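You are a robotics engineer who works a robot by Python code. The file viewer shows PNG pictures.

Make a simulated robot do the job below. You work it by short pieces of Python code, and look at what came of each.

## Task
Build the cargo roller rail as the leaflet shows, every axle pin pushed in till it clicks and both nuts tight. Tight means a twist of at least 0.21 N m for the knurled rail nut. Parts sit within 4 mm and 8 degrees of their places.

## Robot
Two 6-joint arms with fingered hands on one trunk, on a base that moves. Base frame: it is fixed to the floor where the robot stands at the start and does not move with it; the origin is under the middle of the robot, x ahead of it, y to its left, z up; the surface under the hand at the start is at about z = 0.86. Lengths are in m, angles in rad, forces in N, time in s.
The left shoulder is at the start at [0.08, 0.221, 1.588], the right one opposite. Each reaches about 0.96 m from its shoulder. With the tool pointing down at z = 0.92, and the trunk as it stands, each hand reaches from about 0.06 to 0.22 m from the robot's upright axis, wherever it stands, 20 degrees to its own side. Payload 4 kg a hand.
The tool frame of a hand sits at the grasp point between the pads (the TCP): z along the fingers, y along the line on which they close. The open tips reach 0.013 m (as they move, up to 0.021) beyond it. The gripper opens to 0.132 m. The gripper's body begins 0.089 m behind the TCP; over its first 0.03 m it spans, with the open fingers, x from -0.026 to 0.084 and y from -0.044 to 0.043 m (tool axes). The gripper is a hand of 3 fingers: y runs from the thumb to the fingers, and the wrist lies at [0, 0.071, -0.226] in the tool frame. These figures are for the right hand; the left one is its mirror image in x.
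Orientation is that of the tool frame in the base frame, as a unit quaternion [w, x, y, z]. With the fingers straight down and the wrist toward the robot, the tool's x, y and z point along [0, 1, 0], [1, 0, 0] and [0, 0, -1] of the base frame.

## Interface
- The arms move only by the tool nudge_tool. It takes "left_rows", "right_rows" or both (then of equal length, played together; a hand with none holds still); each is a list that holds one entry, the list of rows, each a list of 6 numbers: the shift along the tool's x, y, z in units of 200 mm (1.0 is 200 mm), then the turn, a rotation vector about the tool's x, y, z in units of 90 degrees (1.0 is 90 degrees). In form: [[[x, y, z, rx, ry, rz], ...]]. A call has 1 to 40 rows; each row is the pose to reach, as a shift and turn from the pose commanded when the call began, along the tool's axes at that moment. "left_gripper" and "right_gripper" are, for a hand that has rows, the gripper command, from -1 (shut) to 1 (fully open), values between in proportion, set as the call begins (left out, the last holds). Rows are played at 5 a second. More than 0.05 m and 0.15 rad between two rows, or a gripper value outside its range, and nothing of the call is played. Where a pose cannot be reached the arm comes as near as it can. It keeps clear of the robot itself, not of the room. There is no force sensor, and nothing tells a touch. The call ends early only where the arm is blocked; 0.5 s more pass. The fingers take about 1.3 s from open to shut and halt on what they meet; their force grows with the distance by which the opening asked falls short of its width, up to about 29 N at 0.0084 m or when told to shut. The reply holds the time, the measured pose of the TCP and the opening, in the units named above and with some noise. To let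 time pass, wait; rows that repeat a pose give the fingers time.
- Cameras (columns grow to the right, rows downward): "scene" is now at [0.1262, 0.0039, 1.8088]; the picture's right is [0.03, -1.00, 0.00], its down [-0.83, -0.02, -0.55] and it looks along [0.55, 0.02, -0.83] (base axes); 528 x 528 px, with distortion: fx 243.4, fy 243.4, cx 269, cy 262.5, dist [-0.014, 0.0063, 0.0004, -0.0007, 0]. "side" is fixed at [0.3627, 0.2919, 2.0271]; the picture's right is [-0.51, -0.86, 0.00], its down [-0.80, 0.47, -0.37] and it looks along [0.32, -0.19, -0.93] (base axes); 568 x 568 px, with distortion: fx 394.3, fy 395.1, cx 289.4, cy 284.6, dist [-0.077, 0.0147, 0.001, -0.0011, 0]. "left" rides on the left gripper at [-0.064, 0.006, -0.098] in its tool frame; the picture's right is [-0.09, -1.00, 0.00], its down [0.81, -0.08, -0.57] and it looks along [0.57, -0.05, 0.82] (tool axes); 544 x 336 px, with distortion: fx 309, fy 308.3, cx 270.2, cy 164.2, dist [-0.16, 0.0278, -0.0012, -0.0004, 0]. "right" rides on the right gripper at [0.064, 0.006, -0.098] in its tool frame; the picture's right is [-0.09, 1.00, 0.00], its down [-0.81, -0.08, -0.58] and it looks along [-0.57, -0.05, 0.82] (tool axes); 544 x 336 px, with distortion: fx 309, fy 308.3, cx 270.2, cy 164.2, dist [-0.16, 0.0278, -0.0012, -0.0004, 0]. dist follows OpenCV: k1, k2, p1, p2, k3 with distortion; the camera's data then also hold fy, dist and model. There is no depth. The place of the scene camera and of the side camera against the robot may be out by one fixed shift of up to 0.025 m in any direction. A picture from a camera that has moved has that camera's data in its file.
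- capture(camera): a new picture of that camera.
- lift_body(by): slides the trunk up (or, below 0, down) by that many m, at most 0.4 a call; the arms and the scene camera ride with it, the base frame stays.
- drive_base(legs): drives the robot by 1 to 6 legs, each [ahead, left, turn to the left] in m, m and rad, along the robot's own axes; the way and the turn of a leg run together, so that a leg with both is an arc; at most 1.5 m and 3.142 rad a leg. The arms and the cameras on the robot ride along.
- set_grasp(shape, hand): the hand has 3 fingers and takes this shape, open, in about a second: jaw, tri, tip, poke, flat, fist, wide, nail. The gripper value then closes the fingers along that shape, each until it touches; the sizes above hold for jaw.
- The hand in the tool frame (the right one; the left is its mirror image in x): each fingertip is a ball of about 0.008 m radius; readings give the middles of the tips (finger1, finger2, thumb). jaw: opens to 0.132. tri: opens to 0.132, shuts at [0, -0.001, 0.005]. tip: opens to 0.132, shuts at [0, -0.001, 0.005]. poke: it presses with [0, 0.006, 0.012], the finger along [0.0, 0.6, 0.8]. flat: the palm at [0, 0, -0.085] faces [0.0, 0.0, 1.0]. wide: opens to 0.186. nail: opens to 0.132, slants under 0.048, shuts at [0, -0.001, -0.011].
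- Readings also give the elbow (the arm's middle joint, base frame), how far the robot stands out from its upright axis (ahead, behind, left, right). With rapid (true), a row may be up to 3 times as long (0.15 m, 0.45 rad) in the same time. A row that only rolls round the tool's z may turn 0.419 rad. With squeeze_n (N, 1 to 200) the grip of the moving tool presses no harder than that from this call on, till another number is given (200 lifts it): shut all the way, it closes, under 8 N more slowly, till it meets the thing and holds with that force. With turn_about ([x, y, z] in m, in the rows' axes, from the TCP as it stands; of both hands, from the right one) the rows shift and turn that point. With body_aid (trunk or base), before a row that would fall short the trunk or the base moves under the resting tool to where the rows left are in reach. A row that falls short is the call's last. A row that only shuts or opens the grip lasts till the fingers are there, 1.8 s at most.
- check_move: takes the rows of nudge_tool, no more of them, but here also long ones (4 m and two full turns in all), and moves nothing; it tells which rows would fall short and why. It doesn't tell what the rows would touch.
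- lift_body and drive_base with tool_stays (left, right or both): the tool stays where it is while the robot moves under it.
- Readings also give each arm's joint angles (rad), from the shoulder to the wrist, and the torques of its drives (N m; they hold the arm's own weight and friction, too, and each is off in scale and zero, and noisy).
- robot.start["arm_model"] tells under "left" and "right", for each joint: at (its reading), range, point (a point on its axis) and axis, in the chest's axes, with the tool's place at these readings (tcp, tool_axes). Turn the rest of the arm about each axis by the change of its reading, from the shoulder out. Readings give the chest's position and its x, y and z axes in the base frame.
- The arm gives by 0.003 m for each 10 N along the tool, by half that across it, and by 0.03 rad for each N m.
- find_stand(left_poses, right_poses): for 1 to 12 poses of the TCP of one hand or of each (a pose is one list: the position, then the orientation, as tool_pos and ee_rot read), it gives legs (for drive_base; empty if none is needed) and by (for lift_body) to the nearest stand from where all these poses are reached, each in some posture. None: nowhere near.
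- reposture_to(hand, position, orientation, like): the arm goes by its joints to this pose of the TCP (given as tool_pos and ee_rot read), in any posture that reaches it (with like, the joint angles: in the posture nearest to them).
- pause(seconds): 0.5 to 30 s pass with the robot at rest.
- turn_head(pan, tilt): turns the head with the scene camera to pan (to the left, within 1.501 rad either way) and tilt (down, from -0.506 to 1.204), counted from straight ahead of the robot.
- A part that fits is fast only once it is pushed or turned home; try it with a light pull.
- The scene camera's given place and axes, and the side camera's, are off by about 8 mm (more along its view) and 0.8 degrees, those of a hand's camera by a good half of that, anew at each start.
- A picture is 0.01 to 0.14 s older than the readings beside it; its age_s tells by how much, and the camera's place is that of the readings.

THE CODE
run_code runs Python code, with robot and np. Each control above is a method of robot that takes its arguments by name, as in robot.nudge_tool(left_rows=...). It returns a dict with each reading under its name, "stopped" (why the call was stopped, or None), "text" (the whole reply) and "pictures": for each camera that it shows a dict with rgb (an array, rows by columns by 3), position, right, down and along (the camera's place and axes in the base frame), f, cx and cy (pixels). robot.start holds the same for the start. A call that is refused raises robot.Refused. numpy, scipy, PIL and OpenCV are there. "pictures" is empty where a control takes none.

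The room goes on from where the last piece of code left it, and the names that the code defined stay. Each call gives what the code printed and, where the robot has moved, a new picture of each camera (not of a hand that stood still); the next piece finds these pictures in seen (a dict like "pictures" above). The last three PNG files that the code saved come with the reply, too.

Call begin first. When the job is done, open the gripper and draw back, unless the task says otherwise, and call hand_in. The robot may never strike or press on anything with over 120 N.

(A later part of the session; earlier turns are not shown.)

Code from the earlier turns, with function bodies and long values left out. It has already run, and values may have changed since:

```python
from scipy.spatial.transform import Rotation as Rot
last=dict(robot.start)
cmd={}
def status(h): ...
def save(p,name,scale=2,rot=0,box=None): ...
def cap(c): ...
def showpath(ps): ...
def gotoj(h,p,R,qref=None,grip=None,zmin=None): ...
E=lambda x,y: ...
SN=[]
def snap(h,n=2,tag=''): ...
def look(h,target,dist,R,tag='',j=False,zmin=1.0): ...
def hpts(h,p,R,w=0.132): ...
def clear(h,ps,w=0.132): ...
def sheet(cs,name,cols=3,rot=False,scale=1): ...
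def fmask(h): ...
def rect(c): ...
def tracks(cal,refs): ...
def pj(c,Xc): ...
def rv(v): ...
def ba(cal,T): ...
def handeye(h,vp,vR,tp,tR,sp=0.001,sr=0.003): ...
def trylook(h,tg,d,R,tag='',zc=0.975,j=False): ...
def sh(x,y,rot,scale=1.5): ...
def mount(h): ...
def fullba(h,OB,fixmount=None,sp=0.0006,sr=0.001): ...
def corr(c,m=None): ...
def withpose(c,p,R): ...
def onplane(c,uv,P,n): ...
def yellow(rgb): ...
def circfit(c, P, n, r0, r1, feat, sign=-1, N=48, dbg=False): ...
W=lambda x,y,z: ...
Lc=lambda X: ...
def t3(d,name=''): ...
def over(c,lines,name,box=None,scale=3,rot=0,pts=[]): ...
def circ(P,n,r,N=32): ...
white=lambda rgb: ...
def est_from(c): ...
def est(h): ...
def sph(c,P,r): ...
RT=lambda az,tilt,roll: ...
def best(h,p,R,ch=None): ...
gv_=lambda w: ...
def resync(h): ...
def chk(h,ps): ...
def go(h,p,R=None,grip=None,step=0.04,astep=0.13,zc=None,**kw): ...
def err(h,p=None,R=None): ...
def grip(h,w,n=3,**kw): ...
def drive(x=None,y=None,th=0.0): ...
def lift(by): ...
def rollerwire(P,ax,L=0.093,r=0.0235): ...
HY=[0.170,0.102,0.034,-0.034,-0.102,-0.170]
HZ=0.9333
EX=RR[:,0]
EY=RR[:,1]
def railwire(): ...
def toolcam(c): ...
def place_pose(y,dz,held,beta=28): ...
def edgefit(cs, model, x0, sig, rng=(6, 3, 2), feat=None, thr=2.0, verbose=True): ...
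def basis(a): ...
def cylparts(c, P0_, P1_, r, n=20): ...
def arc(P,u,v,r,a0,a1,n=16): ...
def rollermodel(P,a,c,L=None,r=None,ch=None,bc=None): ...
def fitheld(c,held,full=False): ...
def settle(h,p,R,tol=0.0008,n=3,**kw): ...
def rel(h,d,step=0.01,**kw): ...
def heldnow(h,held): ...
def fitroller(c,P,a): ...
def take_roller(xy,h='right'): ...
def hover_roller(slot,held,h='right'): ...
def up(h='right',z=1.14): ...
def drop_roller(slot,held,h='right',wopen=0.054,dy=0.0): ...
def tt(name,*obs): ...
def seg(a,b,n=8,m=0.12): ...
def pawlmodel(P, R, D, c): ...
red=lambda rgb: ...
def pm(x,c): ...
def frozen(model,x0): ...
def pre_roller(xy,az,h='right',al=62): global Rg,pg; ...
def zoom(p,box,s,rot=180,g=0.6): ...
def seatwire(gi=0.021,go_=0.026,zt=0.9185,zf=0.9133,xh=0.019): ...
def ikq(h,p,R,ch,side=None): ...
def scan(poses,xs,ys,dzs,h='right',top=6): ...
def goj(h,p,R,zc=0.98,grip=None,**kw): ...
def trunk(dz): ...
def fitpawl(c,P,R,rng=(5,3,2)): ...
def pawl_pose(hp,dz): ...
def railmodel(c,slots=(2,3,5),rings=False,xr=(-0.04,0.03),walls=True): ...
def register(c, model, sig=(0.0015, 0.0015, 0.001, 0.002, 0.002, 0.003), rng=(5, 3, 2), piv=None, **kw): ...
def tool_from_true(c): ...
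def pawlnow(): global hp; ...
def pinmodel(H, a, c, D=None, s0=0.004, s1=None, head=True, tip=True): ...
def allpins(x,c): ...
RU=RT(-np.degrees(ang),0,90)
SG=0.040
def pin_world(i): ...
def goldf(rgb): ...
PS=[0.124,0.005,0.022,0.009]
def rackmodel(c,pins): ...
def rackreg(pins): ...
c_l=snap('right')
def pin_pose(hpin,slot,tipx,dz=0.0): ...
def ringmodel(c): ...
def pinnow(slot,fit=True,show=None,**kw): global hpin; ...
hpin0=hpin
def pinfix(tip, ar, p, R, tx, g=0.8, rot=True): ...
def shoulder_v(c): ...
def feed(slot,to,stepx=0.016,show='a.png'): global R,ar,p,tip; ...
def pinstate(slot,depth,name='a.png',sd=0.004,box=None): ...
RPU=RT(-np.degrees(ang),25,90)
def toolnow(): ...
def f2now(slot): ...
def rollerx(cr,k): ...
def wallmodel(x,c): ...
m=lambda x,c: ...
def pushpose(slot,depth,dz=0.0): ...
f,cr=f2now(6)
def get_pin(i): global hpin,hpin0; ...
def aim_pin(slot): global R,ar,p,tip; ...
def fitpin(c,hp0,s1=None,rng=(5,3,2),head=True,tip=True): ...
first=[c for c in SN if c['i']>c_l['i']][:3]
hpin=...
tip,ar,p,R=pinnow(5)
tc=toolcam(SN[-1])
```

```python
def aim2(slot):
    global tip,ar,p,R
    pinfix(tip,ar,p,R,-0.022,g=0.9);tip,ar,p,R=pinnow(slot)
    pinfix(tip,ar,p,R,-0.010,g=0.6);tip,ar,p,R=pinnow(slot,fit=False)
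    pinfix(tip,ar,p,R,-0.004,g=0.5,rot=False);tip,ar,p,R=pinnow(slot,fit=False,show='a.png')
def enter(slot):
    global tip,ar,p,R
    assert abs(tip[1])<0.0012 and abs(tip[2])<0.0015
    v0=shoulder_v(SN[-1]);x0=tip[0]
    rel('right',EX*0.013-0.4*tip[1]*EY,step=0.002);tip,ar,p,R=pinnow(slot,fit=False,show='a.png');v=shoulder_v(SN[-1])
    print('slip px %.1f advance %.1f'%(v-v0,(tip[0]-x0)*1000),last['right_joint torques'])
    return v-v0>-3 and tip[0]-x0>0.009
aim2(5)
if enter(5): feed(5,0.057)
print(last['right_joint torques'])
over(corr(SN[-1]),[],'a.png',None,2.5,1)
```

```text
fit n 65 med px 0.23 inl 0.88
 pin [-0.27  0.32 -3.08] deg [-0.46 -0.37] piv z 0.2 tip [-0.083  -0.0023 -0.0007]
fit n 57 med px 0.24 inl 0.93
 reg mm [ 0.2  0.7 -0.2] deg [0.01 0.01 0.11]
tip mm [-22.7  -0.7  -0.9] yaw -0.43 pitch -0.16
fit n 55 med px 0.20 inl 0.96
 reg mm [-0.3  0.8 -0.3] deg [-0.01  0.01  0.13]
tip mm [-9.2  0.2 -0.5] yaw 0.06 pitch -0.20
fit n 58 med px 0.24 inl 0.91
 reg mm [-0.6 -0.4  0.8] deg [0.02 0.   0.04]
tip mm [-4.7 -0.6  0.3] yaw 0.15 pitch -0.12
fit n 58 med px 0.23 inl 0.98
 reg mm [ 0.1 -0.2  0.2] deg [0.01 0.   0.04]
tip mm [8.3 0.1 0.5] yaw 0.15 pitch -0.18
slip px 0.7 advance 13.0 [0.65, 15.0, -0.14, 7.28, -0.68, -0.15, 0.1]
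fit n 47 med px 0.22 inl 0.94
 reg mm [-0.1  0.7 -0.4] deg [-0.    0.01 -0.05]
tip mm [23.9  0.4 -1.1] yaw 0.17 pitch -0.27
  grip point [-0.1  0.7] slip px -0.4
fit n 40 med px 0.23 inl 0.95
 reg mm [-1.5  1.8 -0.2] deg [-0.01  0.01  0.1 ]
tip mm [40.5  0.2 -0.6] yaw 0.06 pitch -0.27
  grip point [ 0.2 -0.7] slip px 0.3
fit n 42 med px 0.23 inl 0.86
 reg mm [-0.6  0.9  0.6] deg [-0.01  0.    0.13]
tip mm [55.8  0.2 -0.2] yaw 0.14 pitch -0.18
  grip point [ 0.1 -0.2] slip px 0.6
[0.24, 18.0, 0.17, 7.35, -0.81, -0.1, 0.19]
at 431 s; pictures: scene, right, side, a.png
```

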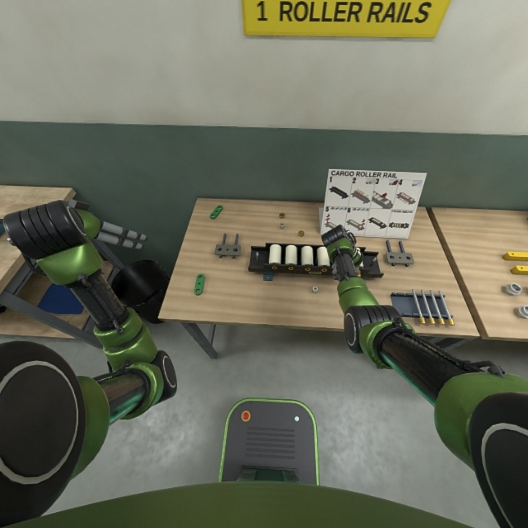

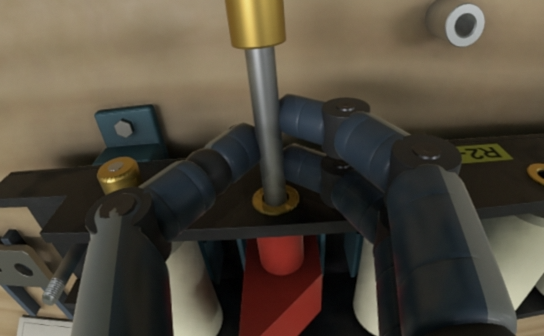

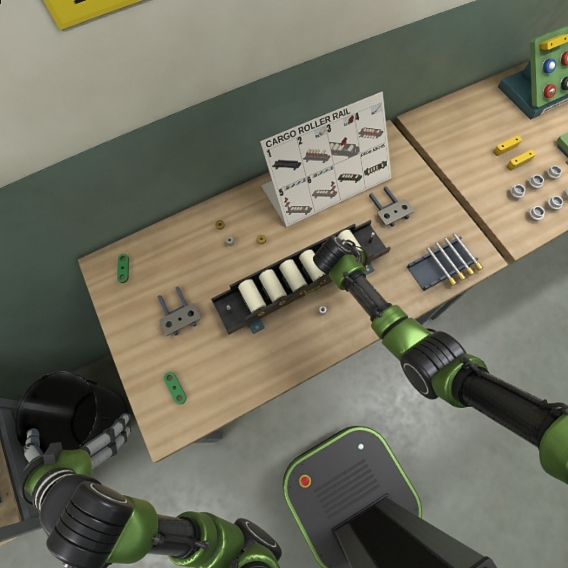

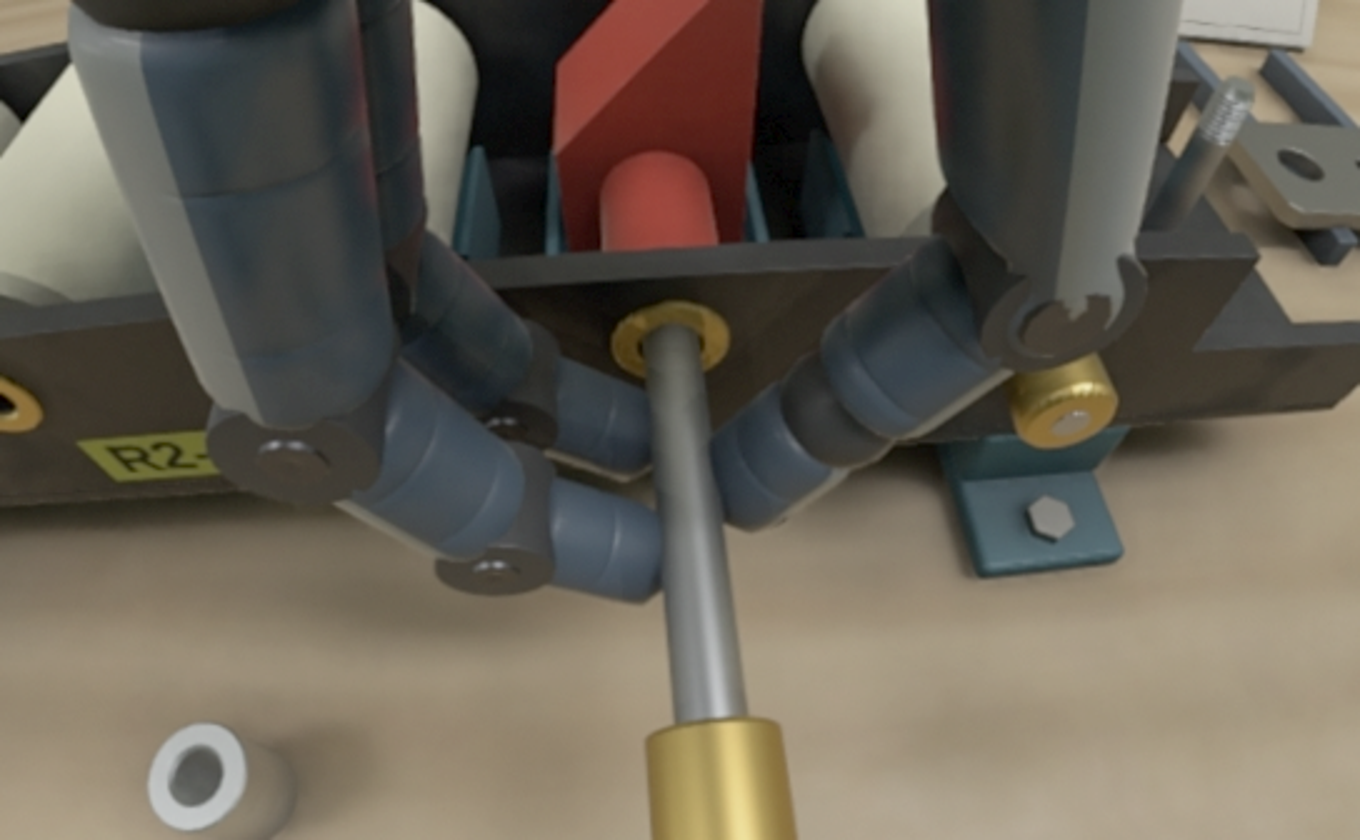

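```python
def f2now(slot,quiet=True):
    import io,contextlib
    with contextlib.redirect_stdout(io.StringIO()): (p,R),cr=toolnow()
    f=Lc(p+R@np.array(last['right_fingertips'][1]));T=last['right_joint torques']
    d=f[0]+0.008+PS[2]+PS[0]+0.0585;print('f2 depth %.1f y %.1f z %.1f'%(d*1000,(f[1]-HY[slot-1])*1000,(f[2]-HZ)*1000),'J1 %.1f J4 %.1f J6 %.2f'%(T[0],T[3],T[5]));return np.array([d,f[1]-HY[slot-1],f[2]-HZ]),cr
def push(slot,dep0):
    grip('right',0.028,4)
    rel('right',[-0.004,0,0.035],step=0.015)
    go('right',pushpose(slot,dep0-0.014,0.035),RPU,grip=-1);grip('right',0,5);resync('right')
    go('right',pushpose(slot,dep0-0.012),RPU,step=0.015);f,cr=f2now(slot)
    rel('right',EX*(dep0-0.005-f[0])-EY*(f[1]+0.001)-[0,0,f[2]],step=0.004);f,cr=f2now(slot)
    rel('right',EX*0.022-0.6*EY*(f[1]+0.001)-[0,0,0.6*f[2]],step=0.004);f,cr=f2now(slot)
    for k in range(22):
        if last['right_joint torques'][5]>6.0: break
        st=0.016 if f[0]<0.092 and last['right_joint torques'][5]<3.5 else 0.004
        rel('right',EX*st,step=st/4 if st>0.005 else 0.002);f,cr=f2now(slot)
        if abs(f[1])>0.007 or abs(f[2])>0.005: print('off centre');break
    save(cr,'a.png',2.5,180)
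    rel('right',-EX*0.035,step=0.01)
push(5,tip[0])
```

```text
f2 depth 45.1 y -0.2 z -1.2 J1 -0.6 J4 7.0 J6 0.14
f2 depth 50.9 y -1.4 z -1.2 J1 0.5 J4 7.3 J6 0.12
f2 depth 65.9 y -1.3 z 0.6 J1 0.9 J4 10.3 J6 2.84
f2 depth 81.9 y -1.5 z 0.6 J1 1.4 J4 10.1 J6 2.59
f2 depth 99.6 y -1.5 z 1.2 J1 0.4 J4 10.4 J6 2.34
f2 depth 102.9 y -1.6 z 1.0 J1 0.7 J4 9.9 J6 2.28
f2 depth 105.8 y -1.5 z 0.9 J1 0.8 J4 9.8 J6 2.37
f2 depth 109.5 y -1.7 z 1.0 J1 1.4 J4 9.9 J6 2.29
f2 depth 113.9 y -1.7 z 1.2 J1 0.8 J4 10.1 J6 2.30
f2 depth 117.5 y -1.6 z 1.0 J1 1.0 J4 9.7 J6 2.21
f2 depth 122.4 y -1.7 z 1.1 J1 0.9 J4 9.6 J6 2.25
f2 depth 131.5 y -2.8 z -1.4 J1 1.2 J4 10.5 J6 2.79
f2 depth 124.4 y -1.2 z 1.0 J1 1.0 J4 12.2 J6 4.02
f2 depth 124.2 y -0.9 z 0.7 J1 1.5 J4 13.9 J6 5.59
f2 depth 125.6 y -1.5 z 0.1 J1 1.6 J4 15.9 J6 6.81
at 452 s; pictures: scene, right, side, a.png
```

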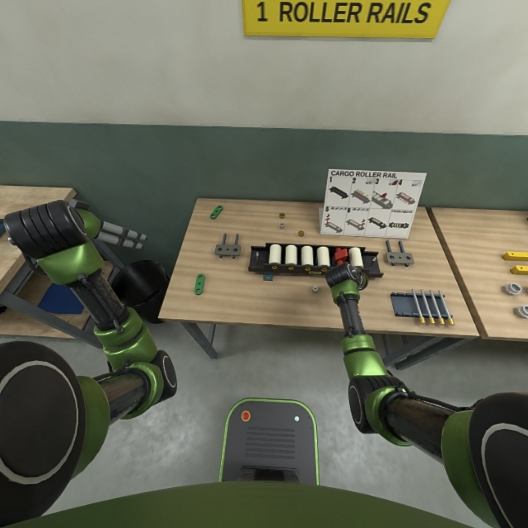

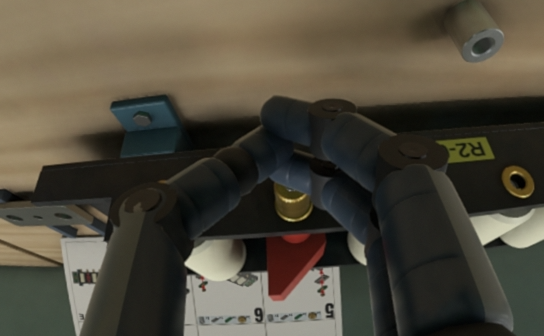

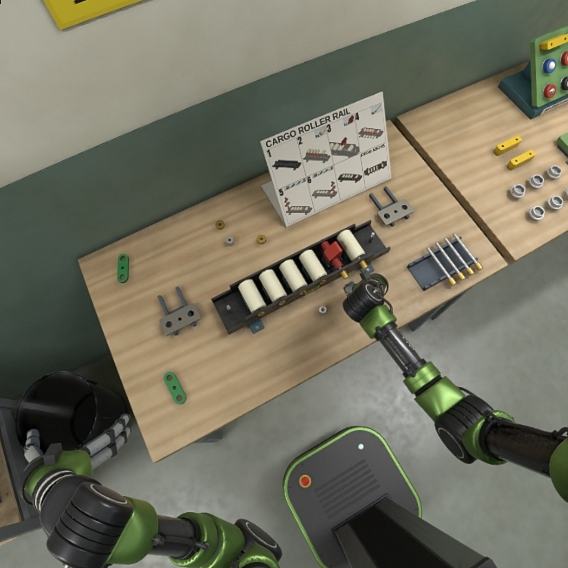

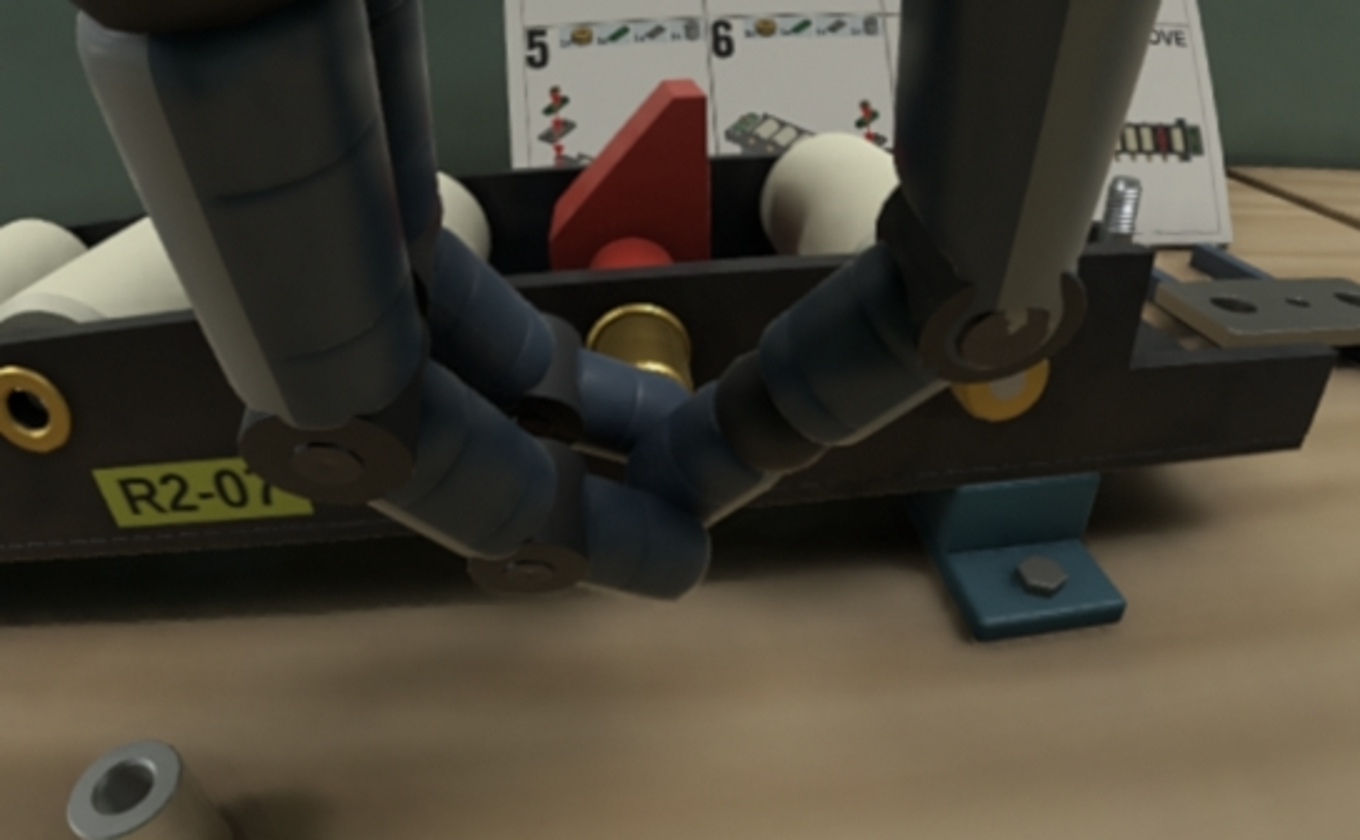

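```python
def rackreg(pins):
    c=snap('right');c0=corr(c)
    cr=register(c0,lambda c:rackmodel(c,pins),sig=(.001,.001,.0002,.0005,.0005,.001),rng=(5,3,2))
    p,R=tool_from_true(cr);p0,R0=est_from(c)
    if np.linalg.norm(p-p0)>0.0035 or np.linalg.norm(Rot.from_matrix(R@R0.T).as_rotvec())>0.012: print('poor fit, raw pose used');return c0,(p0,R0)
    return cr,(p,R)
def do_pin(i,slot):
    get_pin(i);aim_pin(slot)
    if abs(tip[1])>0.0008 or abs(tip[2])>0.001 or np.hypot(ar[1],ar[2])>0.012:
        rel('right',-EX*0.018);globals().update(zip(('tip','ar','p','R'),pinnow(slot)));aim2(slot)
    if not enter(slot): print('not entered');return
    if not feed(slot,0.056): return
    save(SN[-1],'b.png',1.5,180)
    push(slot,tip[0])
do_pin(2,4)
```

```text
drive None [0.0325, 0.0834, -0.017] [0.0354, 0.0833, 1.5674]
fit n 138 med px 0.23 inl 0.83
 reg mm [-0.1  0.9 -0.1] deg [ 0.   -0.19 -0.01]
[0.0014 0.0014 0.0411]
fit n 172 med px 0.23 inl 0.82
 reg mm [-0.9  0.1 -0.7] deg [ 0.01 -0.25 -0.09]
[-0.001 -0.     0.012]
fit n 175 med px 0.25 inl 0.79
 reg mm [-0.   0.2 -1. ] deg [ 0.01 -0.14 -0.04]
[-0.0004  0.0005  0.0006]
(array([ 0.0396, -0.0006,  0.0055]), array([-1.    ,  0.0035, -0.006 ]))
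w 0.0058
fit n 61 med px 0.25 inl 0.87
 pin [ 0.27  0.94 -1.51] deg [-0.57 -0.49] piv z 3.8 tip [-0.0842 -0.0001  0.0026]
drive None [0.0304, 0.2831, -0.02] [0.0324, 0.2837, 1.5673]
fit n 64 med px 0.24 inl 0.89
 pin [ 0.01  0.87 -0.94] deg [-0.7  -1.41] piv z 4.3 tip [-0.0844 -0.0004  0.0018]
fit n 62 med px 0.24 inl 0.90
 reg mm [ 0.2  0.3 -0. ] deg [0.02 0.01 0.15]
tip mm [-23.1  -1.5  -0.2] yaw -0.11 pitch 0.94
fit n 64 med px 0.22 inl 0.84
 pin [ 0.03  0.86 -0.89] deg [-0.71 -1.26] piv z 4.4 tip [-0.0844 -0.0004  0.002 ]
fit n 65 med px 0.21 inl 0.92
 reg mm [-0.5  0.6  0. ] deg [-0.    0.01  0.02]
tip mm [-20.4  -0.9  -0.3] yaw -0.18 pitch 0.01
fit n 62 med px 0.19 inl 0.87
 pin [ 0.02  0.88 -1.07] deg [-0.69 -1.51] piv z 4.2 tip [-0.0844 -0.0003  0.0015]
fit n 59 med px 0.22 inl 0.97
 reg mm [0.4 0.6 0.8] deg [ 0.08 -0.    0.01]
tip mm [-15.3  -0.1   0.5] yaw -0.12 pitch 0.31
fit n 61 med px 0.21 inl 0.95
 reg mm [ 0.3 -1.  -0. ] deg [0.19 0.01 0.17]
tip mm [-8.5  0.5  0.3] yaw -0.19 pitch 0.37
fit n 71 med px 0.25 inl 0.87
 reg mm [-0.5 -0.   1.1] deg [0.03 0.01 0.05]
tip mm [-2.9  0.3  0.7] yaw -0.13 pitch 0.18
fit n 76 med px 0.25 inl 0.97
 reg mm [0.2 0.8 1.4] deg [0.04 0.   0.14]
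tip mm [9.1 0.  0.9] yaw -0.16 pitch 0.26
slip px 0.5 advance 12.1 [-0.43, 15.05, 0.1, 7.2, -0.66, -0.17, 0.18]
fit n 62 med px 0.21 inl 0.95
 reg mm [-1.1 -0.1 -1.3] deg [0.03 0.01 0.18]
tip mm [25.9 -1.   1.9] yaw -0.20 pitch 0.28
  grip point [0.3 0.5] slip px 1.6
fit n 59 med px 0.23 inl 0.92
 reg mm [0.7 0.9 0.6] deg [0.01 0.   0.17]
tip mm [40.3 -0.3  0.4] yaw -0.22 pitch 0.31
  grip point [-0.7  1.5] slip px 0.5
fit n 62 med px 0.26 inl 0.84
 reg mm [-0.5  1.8  0.1] deg [0.07 0.   0.06]
tip mm [56.1 -1.   0.4] yaw -0.15 pitch 0.35
  grip point [-0. -0.] slip px 0.4
f2 depth 46.1 y -3.9 z -1.4 J1 -0.1 J4 7.2 J6 0.12
f2 depth 49.7 y -1.1 z -0.1 J1 -0.1 J4 7.0 J6 -0.03
f2 depth 66.1 y -0.6 z -1.3 J1 0.0 J4 10.2 J6 2.51
f2 depth 82.5 y -0.6 z -1.0 J1 -0.9 J4 10.1 J6 2.15
f2 depth 98.8 y -0.3 z -0.8 J1 -0.7 J4 10.4 J6 2.16
f2 depth 102.0 y -0.1 z -0.9 J1 -0.2 J4 9.9 J6 2.20
f2 depth 106.4 y 0.2 z -1.0 J1 -0.1 J4 9.8 J6 2.28
f2 depth 110.1 y 0.0 z -1.2 J1 0.7 J4 9.5 J6 2.32
f2 depth 114.6 y -0.3 z -1.1 J1 0.4 J4 9.5 J6 2.12
f2 depth 118.8 y -0.4 z -1.0 J1 -0.3 J4 9.5 J6 2.01
f2 depth 122.3 y -1.0 z -0.2 J1 -0.4 J4 9.9 J6 2.07
f2 depth 124.5 y -0.9 z -0.7 J1 -0.1 J4 9.9 J6 2.88
f2 depth 124.7 y -0.8 z -0.7 J1 0.8 J4 12.0 J6 4.11
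f2 depth 125.1 y -0.2 z 0.4 J1 0.5 J4 13.9 J6 5.10
f2 depth 125.5 y 0.4 z -0.3 J1 0.3 J4 15.6 J6 6.98
at 501 s; pictures: scene, right, left, side, b.png, a.png
```

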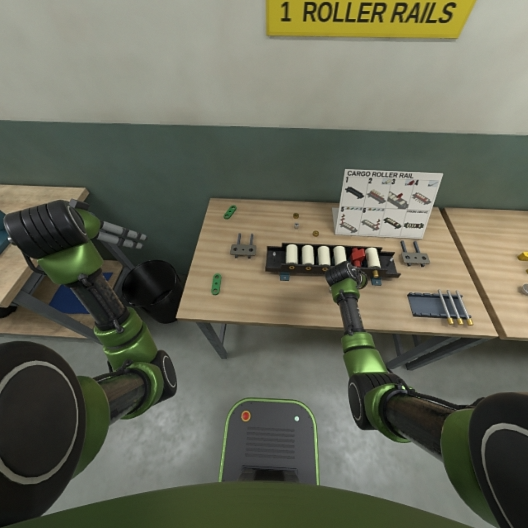

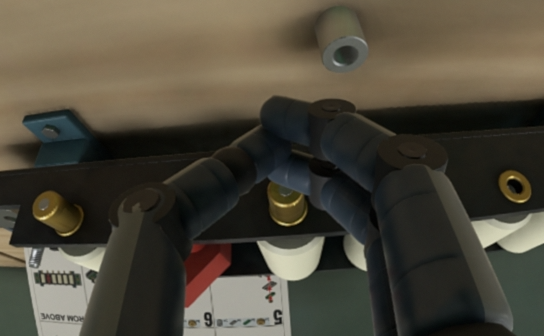

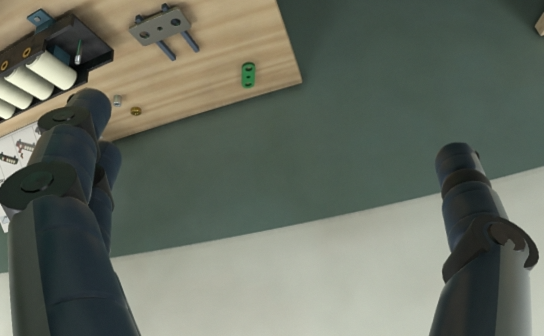

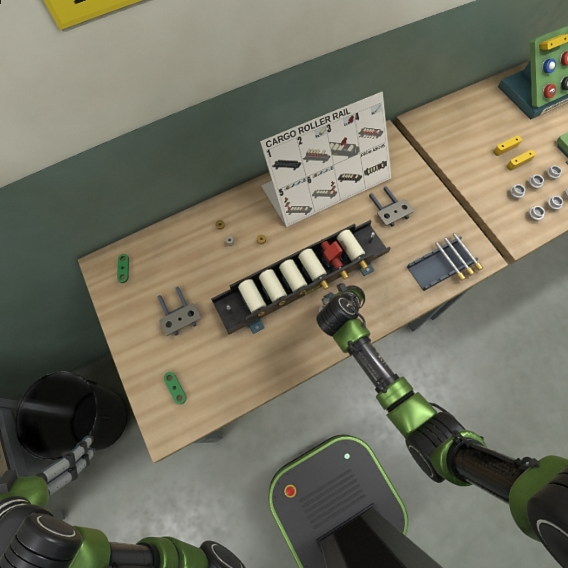

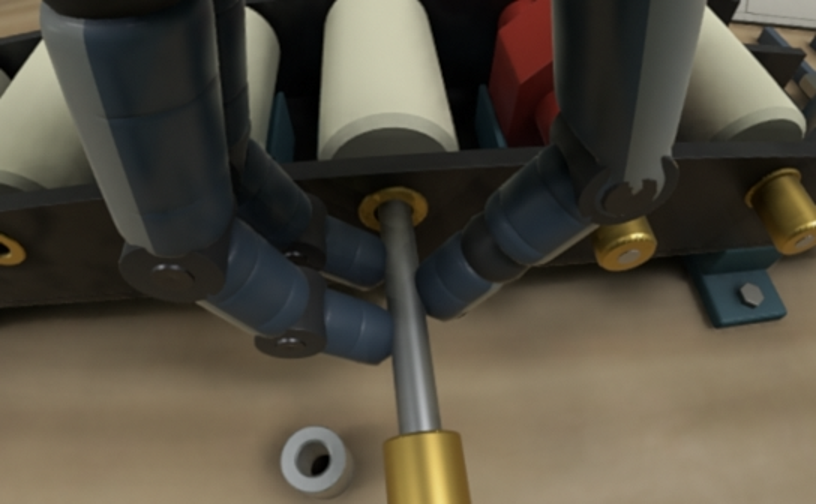

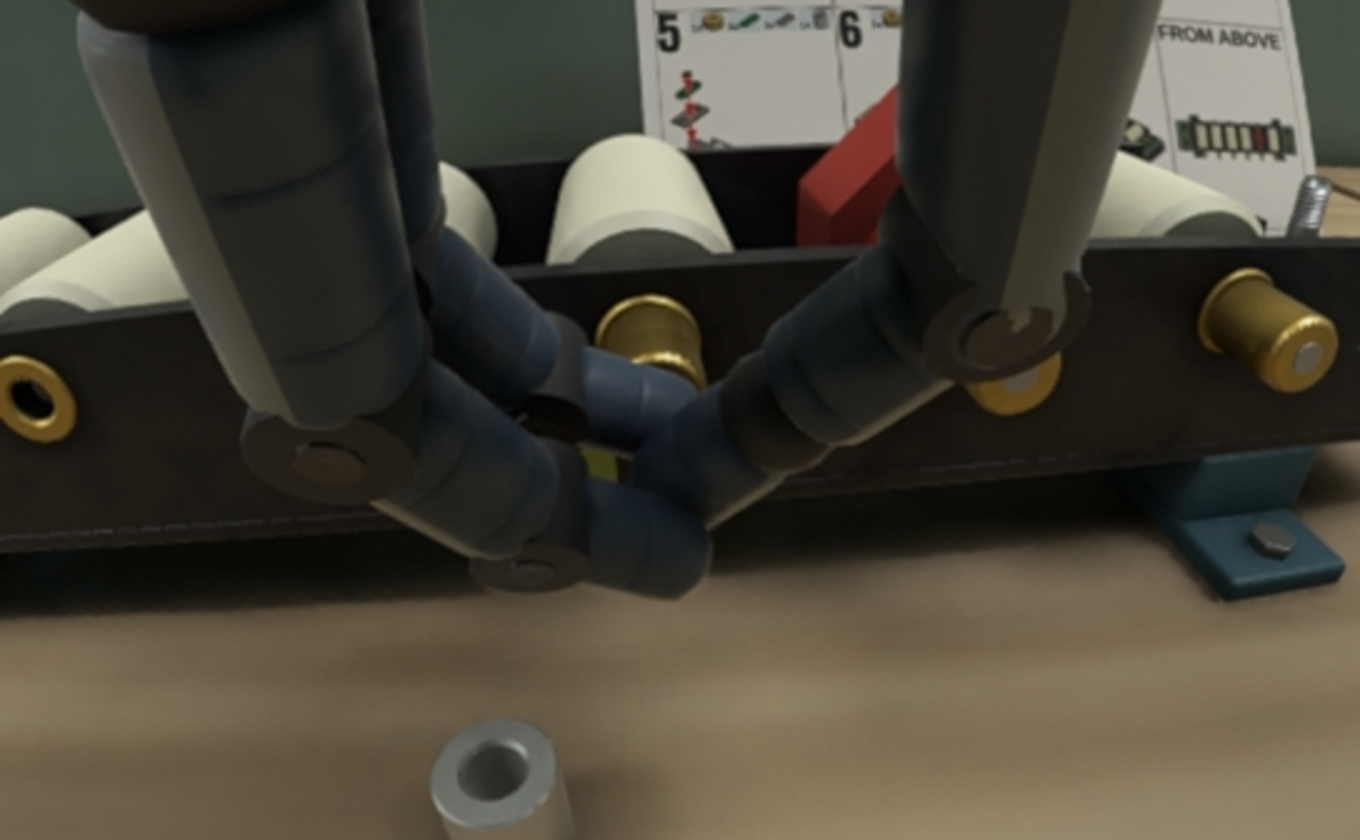

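```python
import io,contextlib
def brief(fn,*a,**k):
    b=io.StringIO()
    try:
        with contextlib.redirect_stdout(b): r=fn(*a,**k)
    finally:
        print('\n'.join(l for l in b.getvalue().split('\n') if not l.startswith(('fit n',' reg mm'))))
    return r
brief(do_pin,3,3)
```

```text
drive None [0.0267, 0.0377, -0.023] [0.0344, 0.0352, 1.5673]
[0.0017 0.0002 0.0427]
[-0.0004 -0.0004  0.0112]
[-0.0001 -0.0003  0.0001]
(array([0.0399, 0.0001, 0.0049]), array([-1.    ,  0.0062, -0.0033]))
w 0.0065
 pin [ 0.36  0.78 -1.19] deg [ 0.39 -0.78] piv z 3.6 tip [-0.0837  0.0022  0.0022]
drive None [0.0339, 0.3513, -0.02] [0.0373, 0.3553, 1.5668]
 pin [-0.11  0.13 -0.23] deg [ 0.49 -1.06] piv z 4.5 tip [-0.0842  0.0017  0.0027]
tip mm [-21.6  -0.6  -0.1] yaw -0.23 pitch 0.17
 pin [-0.08  0.14 -0.28] deg [ 0.49 -0.98] piv z 4.5 tip [-0.0841  0.0017  0.0028]
tip mm [-19.9  -0.4  -1. ] yaw -0.22 pitch 0.12
 pin [-0.05  0.16 -0.59] deg [ 0.49 -1.2 ] piv z 4.2 tip [-0.0841  0.0018  0.0021]
tip mm [-15.7   0.1   0.8] yaw -0.19 pitch 0.42
tip mm [-7.8 -0.3  0.3] yaw -0.18 pitch 0.38
tip mm [-4.1  0.  -0.5] yaw -0.21 pitch 0.31
tip mm [ 8.3 -0.3 -0.6] yaw -0.21 pitch 0.35
slip px -0.1 advance 12.4 [0.43, 15.26, 0.01, 7.16, -0.7, -0.18, 0.08]
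tip mm [24.4 -0.2 -0.3] yaw -0.23 pitch 0.35
  grip point [ 0.  -1.1] slip px 0.3
tip mm [40.5 -0.4  0.2] yaw -0.24 pitch 0.35
  grip point [ 0.1 -0.8] slip px 0.9
tip mm [54.5 -0.2 -0.3] yaw -0.24 pitch 0.36
  grip point [-0.  -0.3] slip px 0.5
f2 depth 42.4 y -0.6 z -1.5 J1 -0.5 J4 7.2 J6 0.14
f2 depth 50.6 y -1.3 z -0.3 J1 0.3 J4 7.2 J6 0.00
f2 depth 67.0 y -2.8 z -0.5 J1 -0.4 J4 10.7 J6 2.20
f2 depth 83.6 y -3.0 z 0.5 J1 -0.3 J4 10.9 J6 2.19
f2 depth 99.2 y -3.3 z 0.1 J1 -0.0 J4 10.4 J6 2.22
f2 depth 102.5 y -2.9 z -0.2 J1 -0.6 J4 10.2 J6 2.19
f2 depth 106.9 y -3.0 z -0.0 J1 -0.4 J4 10.2 J6 2.15
f2 depth 111.3 y -2.4 z -0.2 J1 -0.4 J4 10.0 J6 2.20
f2 depth 115.0 y -2.7 z -0.2 J1 -0.4 J4 10.2 J6 2.13
f2 depth 119.2 y -2.7 z -0.1 J1 -1.0 J4 10.1 J6 2.07
f2 depth 123.0 y -2.9 z -0.1 J1 -0.8 J4 10.2 J6 2.09
f2 depth 124.4 y -2.6 z -0.5 J1 -0.4 J4 11.3 J6 2.82
f2 depth 124.3 y -1.3 z -0.3 J1 0.7 J4 12.6 J6 4.40
f2 depth 124.5 y -1.5 z -0.5 J1 0.3 J4 14.6 J6 5.74
f2 depth 124.8 y -1.1 z -1.0 J1 0.7 J4 16.0 J6 7.05
at 548 s; pictures: scene, right, left, side, b.png, a.png
```

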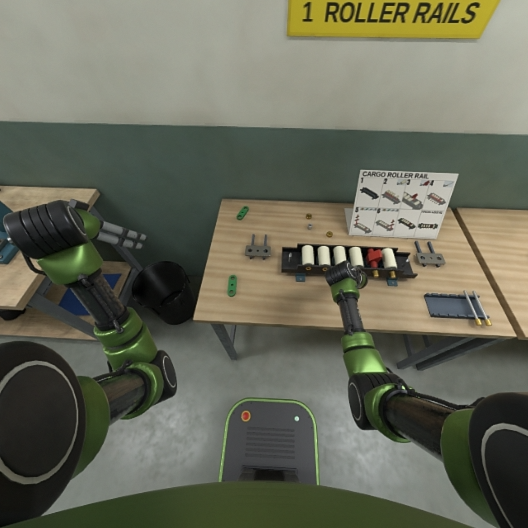

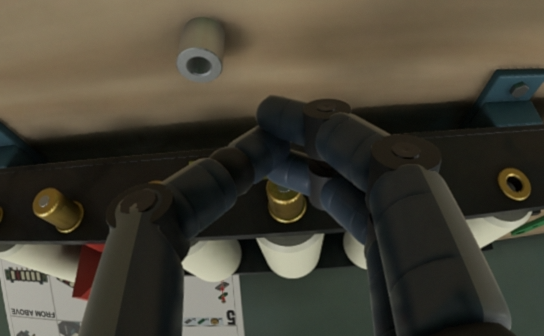

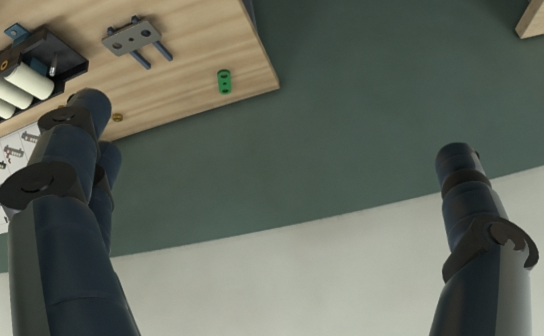

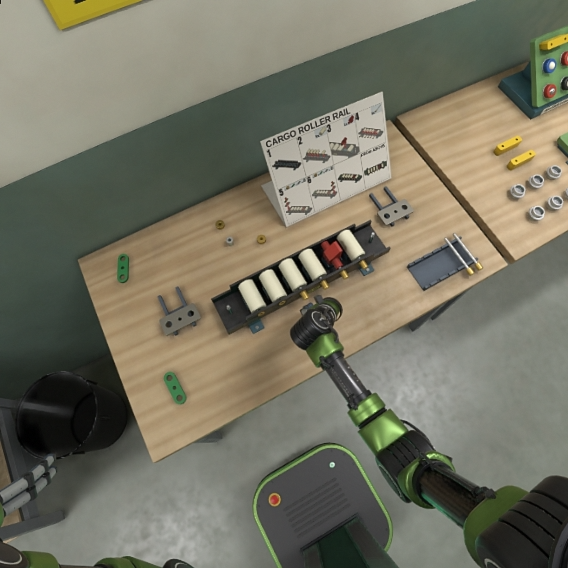

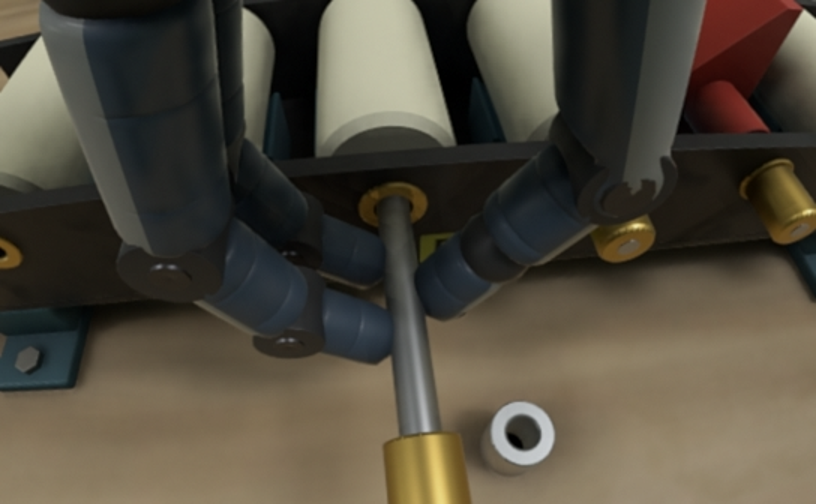

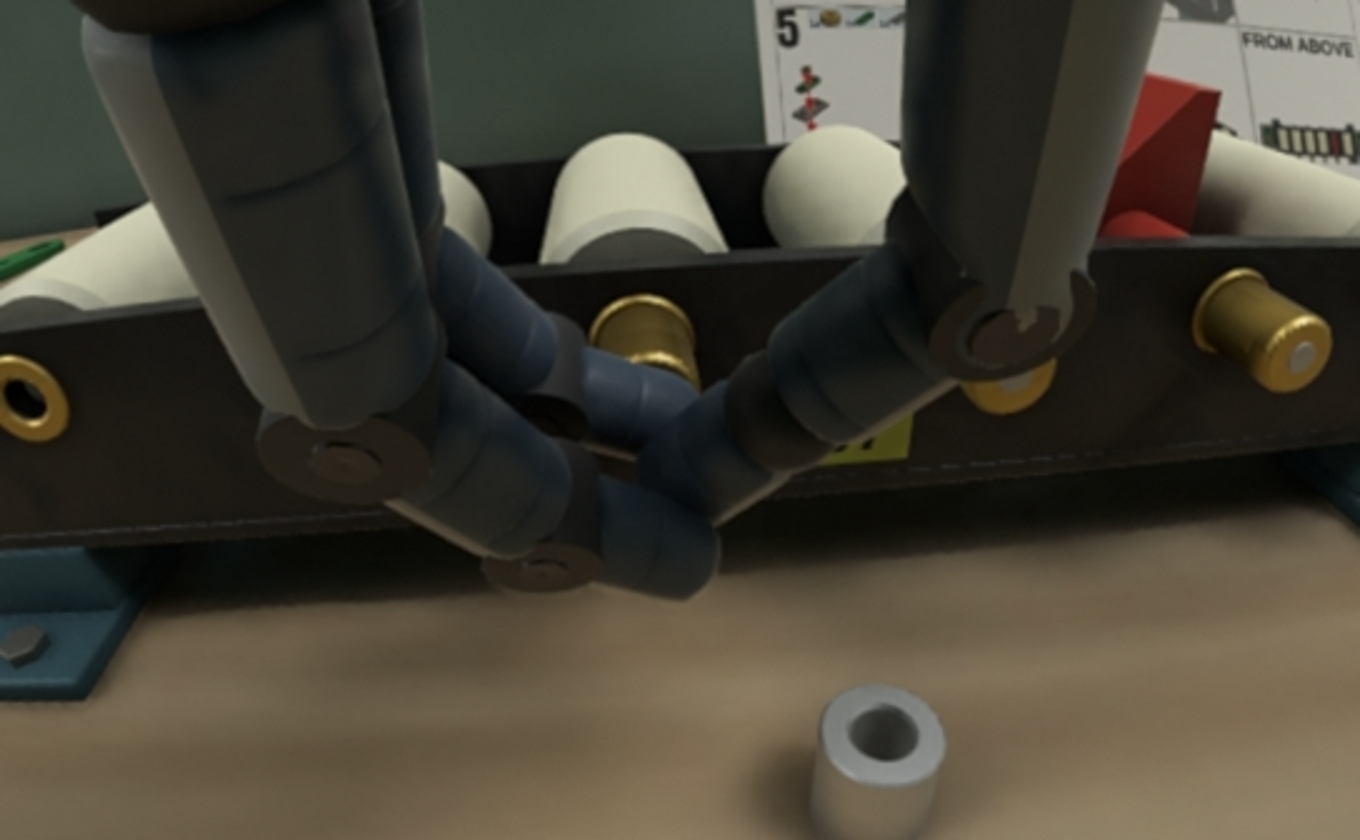

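```python
brief(do_pin,4,2)
```

```text
drive None [0.0284, -0.0017, -0.021] [0.0312, 0.0047, 1.5681]
[ 0.0003 -0.0012  0.0432]
[-0.0002 -0.0013  0.0105]
[ 0.0009 -0.0002 -0.0003]
(array([0.0409, 0.0003, 0.0044]), array([-1.    , -0.002 , -0.0022]))
w 0.0071
 pin [ 0.18  0.27 -0.79] deg [-0.75 -1.15] piv z 3.6 tip [-0.0829 -0.0008  0.0017]
drive None [0.0322, 0.4243, -0.018] [0.0344, 0.4176, 1.567]
 pin [-0.36  0.02 -0.82] deg [-0.59 -1.08] piv z 3.5 tip [-0.0834 -0.0008  0.0018]
tip mm [-22.9  -2.4  -1.1] yaw 0.26 pitch -0.14
 pin [-0.35  0.02 -0.75] deg [-0.58 -1.09] piv z 3.6 tip [-0.0834 -0.0008  0.0018]
tip mm [-19.6  -1.1   0.6] yaw -0.22 pitch 0.35
 pin [-0.33 -0.2  -0.88] deg [-0.63 -1.16] piv z 3.5 tip [-0.0834 -0.0011  0.0016]
tip mm [-16.5  -1.3  -0.1] yaw -0.18 pitch -0.11
tip mm [-8.4 -0.1 -0.5] yaw -0.31 pitch 0.01
tip mm [-4.2 -0.4 -0.5] yaw -0.27 pitch -0.10
tip mm [9.5 0.2 0. ] yaw -0.25 pitch -0.08
slip px 0.0 advance 13.7 [0.32, 15.66, 0.07, 7.1, -0.7, -0.16, 0.13]
tip mm [24.8 -0.1 -0.3] yaw -0.24 pitch -0.06
  grip point [0.6 0.1] slip px 0.2
tip mm [41.8 -0.2  0.2] yaw -0.30 pitch -0.19
  grip point [ 0.3 -0.2] slip px 1.1
tip mm [56.8 -0.6 -0. ] yaw -0.38 pitch -0.15
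  grip point [0.2 0.5] slip px 1.4
f2 depth 45.1 y -3.7 z -0.3 J1 0.6 J4 7.4 J6 0.11
f2 depth 52.3 y -1.7 z -2.0 J1 -0.3 J4 7.9 J6 -0.01
f2 depth 69.3 y -3.1 z -1.6 J1 -0.6 J4 10.3 J6 2.20
f2 depth 85.4 y -2.4 z -1.6 J1 -0.4 J4 10.0 J6 2.27
f2 depth 100.2 y -2.8 z -2.0 J1 -0.8 J4 10.4 J6 2.23
f2 depth 104.2 y -2.6 z -2.0 J1 -0.2 J4 10.3 J6 2.26
f2 depth 108.3 y -2.8 z -1.5 J1 -0.4 J4 10.3 J6 2.22
f2 depth 112.6 y -2.6 z -1.0 J1 -0.1 J4 10.2 J6 2.23
f2 depth 115.5 y -3.1 z -1.3 J1 -0.4 J4 10.3 J6 2.17
f2 depth 120.0 y -3.0 z -1.7 J1 -0.1 J4 9.9 J6 2.24
f2 depth 124.6 y -3.2 z -1.4 J1 -0.0 J4 10.8 J6 2.41
f2 depth 125.0 y -2.6 z -1.9 J1 -0.2 J4 12.2 J6 3.34
f2 depth 124.9 y -2.2 z -2.2 J1 -0.1 J4 13.7 J6 4.62
f2 depth 124.5 y -3.4 z -1.2 J1 0.8 J4 15.3 J6 5.95
f2 depth 124.8 y -2.4 z -2.1 J1 0.5 J4 18.1 J6 7.54
at 599 s; pictures: scene, right, left, side, b.png, a.png
```

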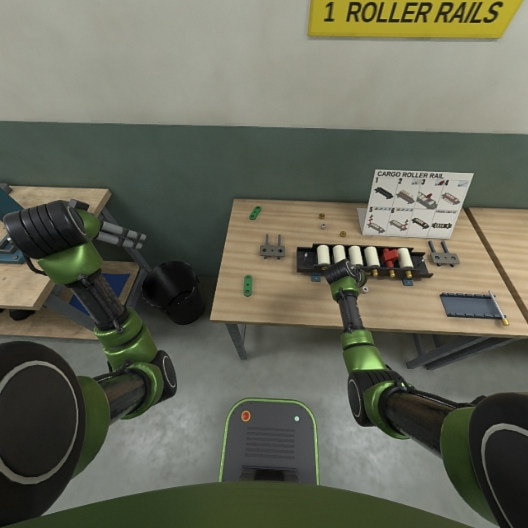

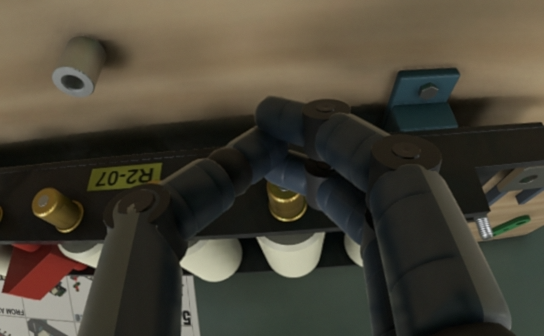

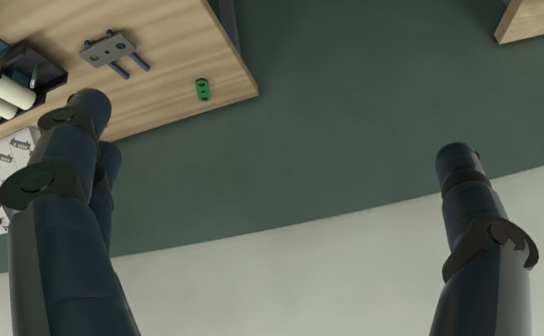

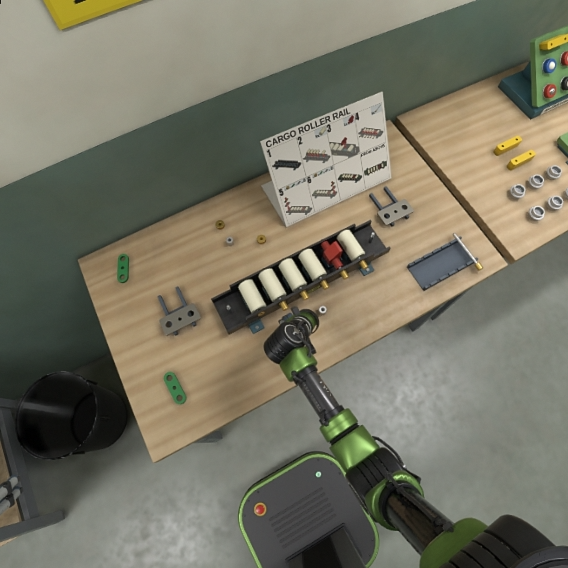

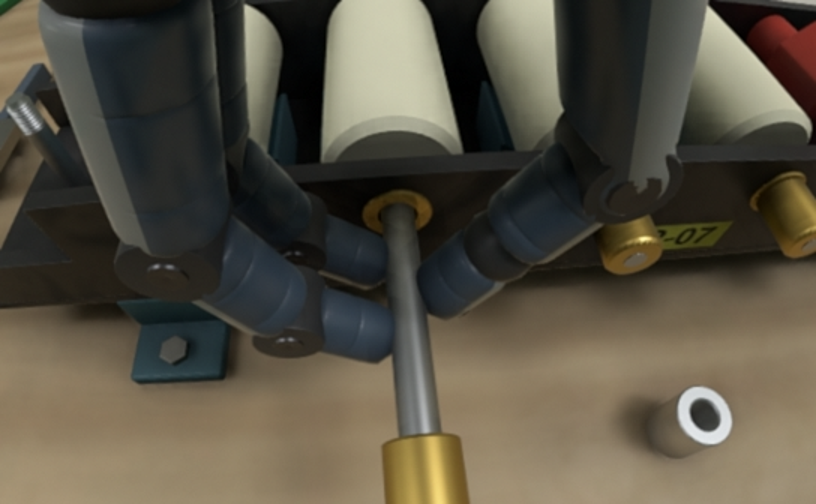

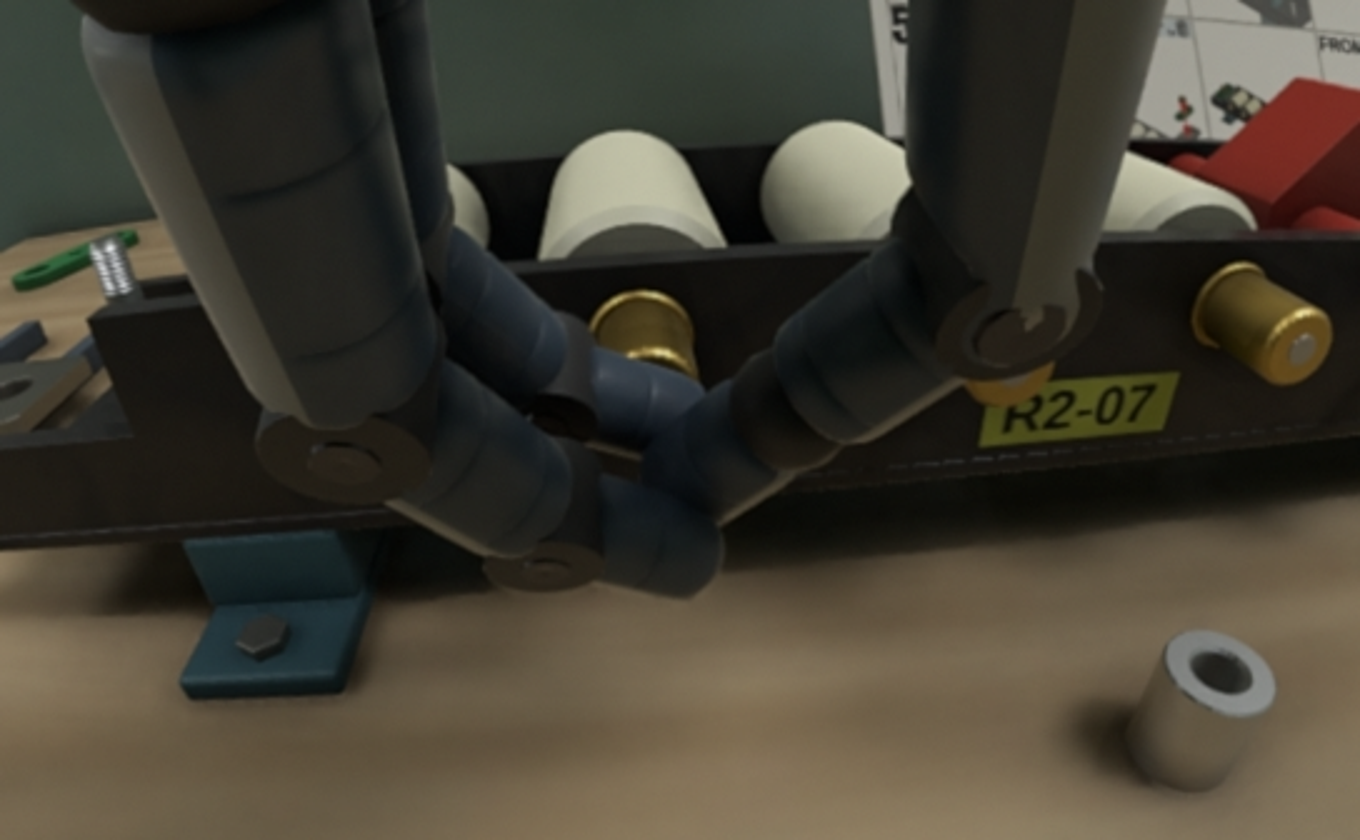

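```python
brief(do_pin,5,1)
```

```text
drive None [0.0247, 0.0016, -0.022] [0.0281, 0.0056, 1.5666]
[-0.0012  0.0004  0.0404]
[0.0004 0.0003 0.0126]
[ 0.0006  0.0002 -0.0008]
(array([ 0.0406, -0.0001,  0.0039]), array([-1.    , -0.0032,  0.0012]))
w 0.0093
 pin [-0.79  0.44 -0.27] deg [-0.01 -0.73] piv z 3.7 tip [-0.0842 -0.0001  0.0027]
drive None [0.028, 0.49, -0.027] [0.0355, 0.4911, 1.566]
 pin [-1.2  -0.09  0.39] deg [ 0.24 -1.04] piv z 4.3 tip [-0.0846 -0.0002  0.0029]
tip mm [-23.3   0.4  -1.2] yaw 0.18 pitch 0.01
 pin [-1.18 -0.09  0.37] deg [ 0.22 -0.89] piv z 4.3 tip [-0.0846 -0.0003  0.0031]
tip mm [-20.5   0.2  -1. ] yaw 0.15 pitch -0.09
 pin [-1.13 -0.06  0.04] deg [ 0.24 -1.16] piv z 4.0 tip [-0.0846 -0.0002  0.0024]
tip mm [-16.1  -0.4   1.3] yaw 0.20 pitch 0.13
tip mm [-6.6  0.3 -0.6] yaw 0.08 pitch 0.15
tip mm [-4.6  0.9 -0.4] yaw 0.18 pitch 0.15
 pin [-1.19 -0.08  0.3 ] deg [ 0.25 -1.02] piv z 4.2 tip [-0.0846 -0.0002  0.0028]
tip mm [-22.    0.9  -1.3] yaw 0.17 pitch 0.08
 pin [-1.2  -0.11  0.34] deg [ 0.23 -1.06] piv z 4.3 tip [-0.0846 -0.0003  0.0028]
tip mm [-22.2   0.3  -0.5] yaw 0.15 pitch 0.08
tip mm [-10.3  -0.1   0.3] yaw 0.19 pitch 0.02
tip mm [-3.9 -0.5  0.1] yaw 0.20 pitch -0.02
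tip mm [ 9.5  0.1 -0.2] yaw 0.12 pitch -0.00
slip px 0.1 advance 13.3 [0.36, 14.82, 0.25, 7.7, -0.65, -0.35, 0.03]
tip mm [24.6 -0.2  0.4] yaw 0.24 pitch 0.03
  grip point [-0.1 -0.2] slip px 0.9
tip mm [40.3  0.4 -0.8] yaw 0.11 pitch -0.06
  grip point [-0.5  0.4] slip px 0.2
tip mm [57.1 -0.6 -0.2] yaw 0.10 pitch -0.11
  grip point [ 0.2 -0.7] slip px 1.0
f2 depth 45.9 y -4.0 z -2.4 J1 -0.4 J4 7.1 J6 0.16
f2 depth 51.8 y -1.4 z -1.1 J1 -0.3 J4 7.4 J6 -0.01
f2 depth 69.7 y -1.1 z -1.5 J1 -0.3 J4 10.4 J6 2.21
f2 depth 85.5 y -1.0 z -1.2 J1 0.1 J4 10.2 J6 2.23
f2 depth 101.6 y -1.0 z -1.5 J1 -0.8 J4 10.3 J6 2.10
f2 depth 105.7 y -0.8 z -1.4 J1 -0.4 J4 10.2 J6 2.23
f2 depth 109.4 y -1.3 z -1.4 J1 -0.2 J4 10.2 J6 2.19
f2 depth 113.4 y -1.2 z -1.2 J1 -0.5 J4 10.1 J6 2.18
f2 depth 117.3 y -1.6 z -0.1 J1 -0.5 J4 10.3 J6 2.14
f2 depth 120.6 y -1.5 z 0.0 J1 -0.3 J4 10.2 J6 2.14
f2 depth 123.7 y -1.9 z 0.2 J1 -0.8 J4 10.4 J6 2.38
f2 depth 124.5 y -1.6 z -0.2 J1 -0.4 J4 12.1 J6 3.51
f2 depth 124.7 y -1.2 z -0.6 J1 0.2 J4 13.0 J6 4.78
f2 depth 124.1 y -1.1 z 0.0 J1 0.5 J4 14.5 J6 5.72
f2 depth 124.2 y -0.9 z -0.2 J1 1.4 J4 17.2 J6 7.41
at 653 s; pictures: scene, right, left, side, b.png, a.png
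```

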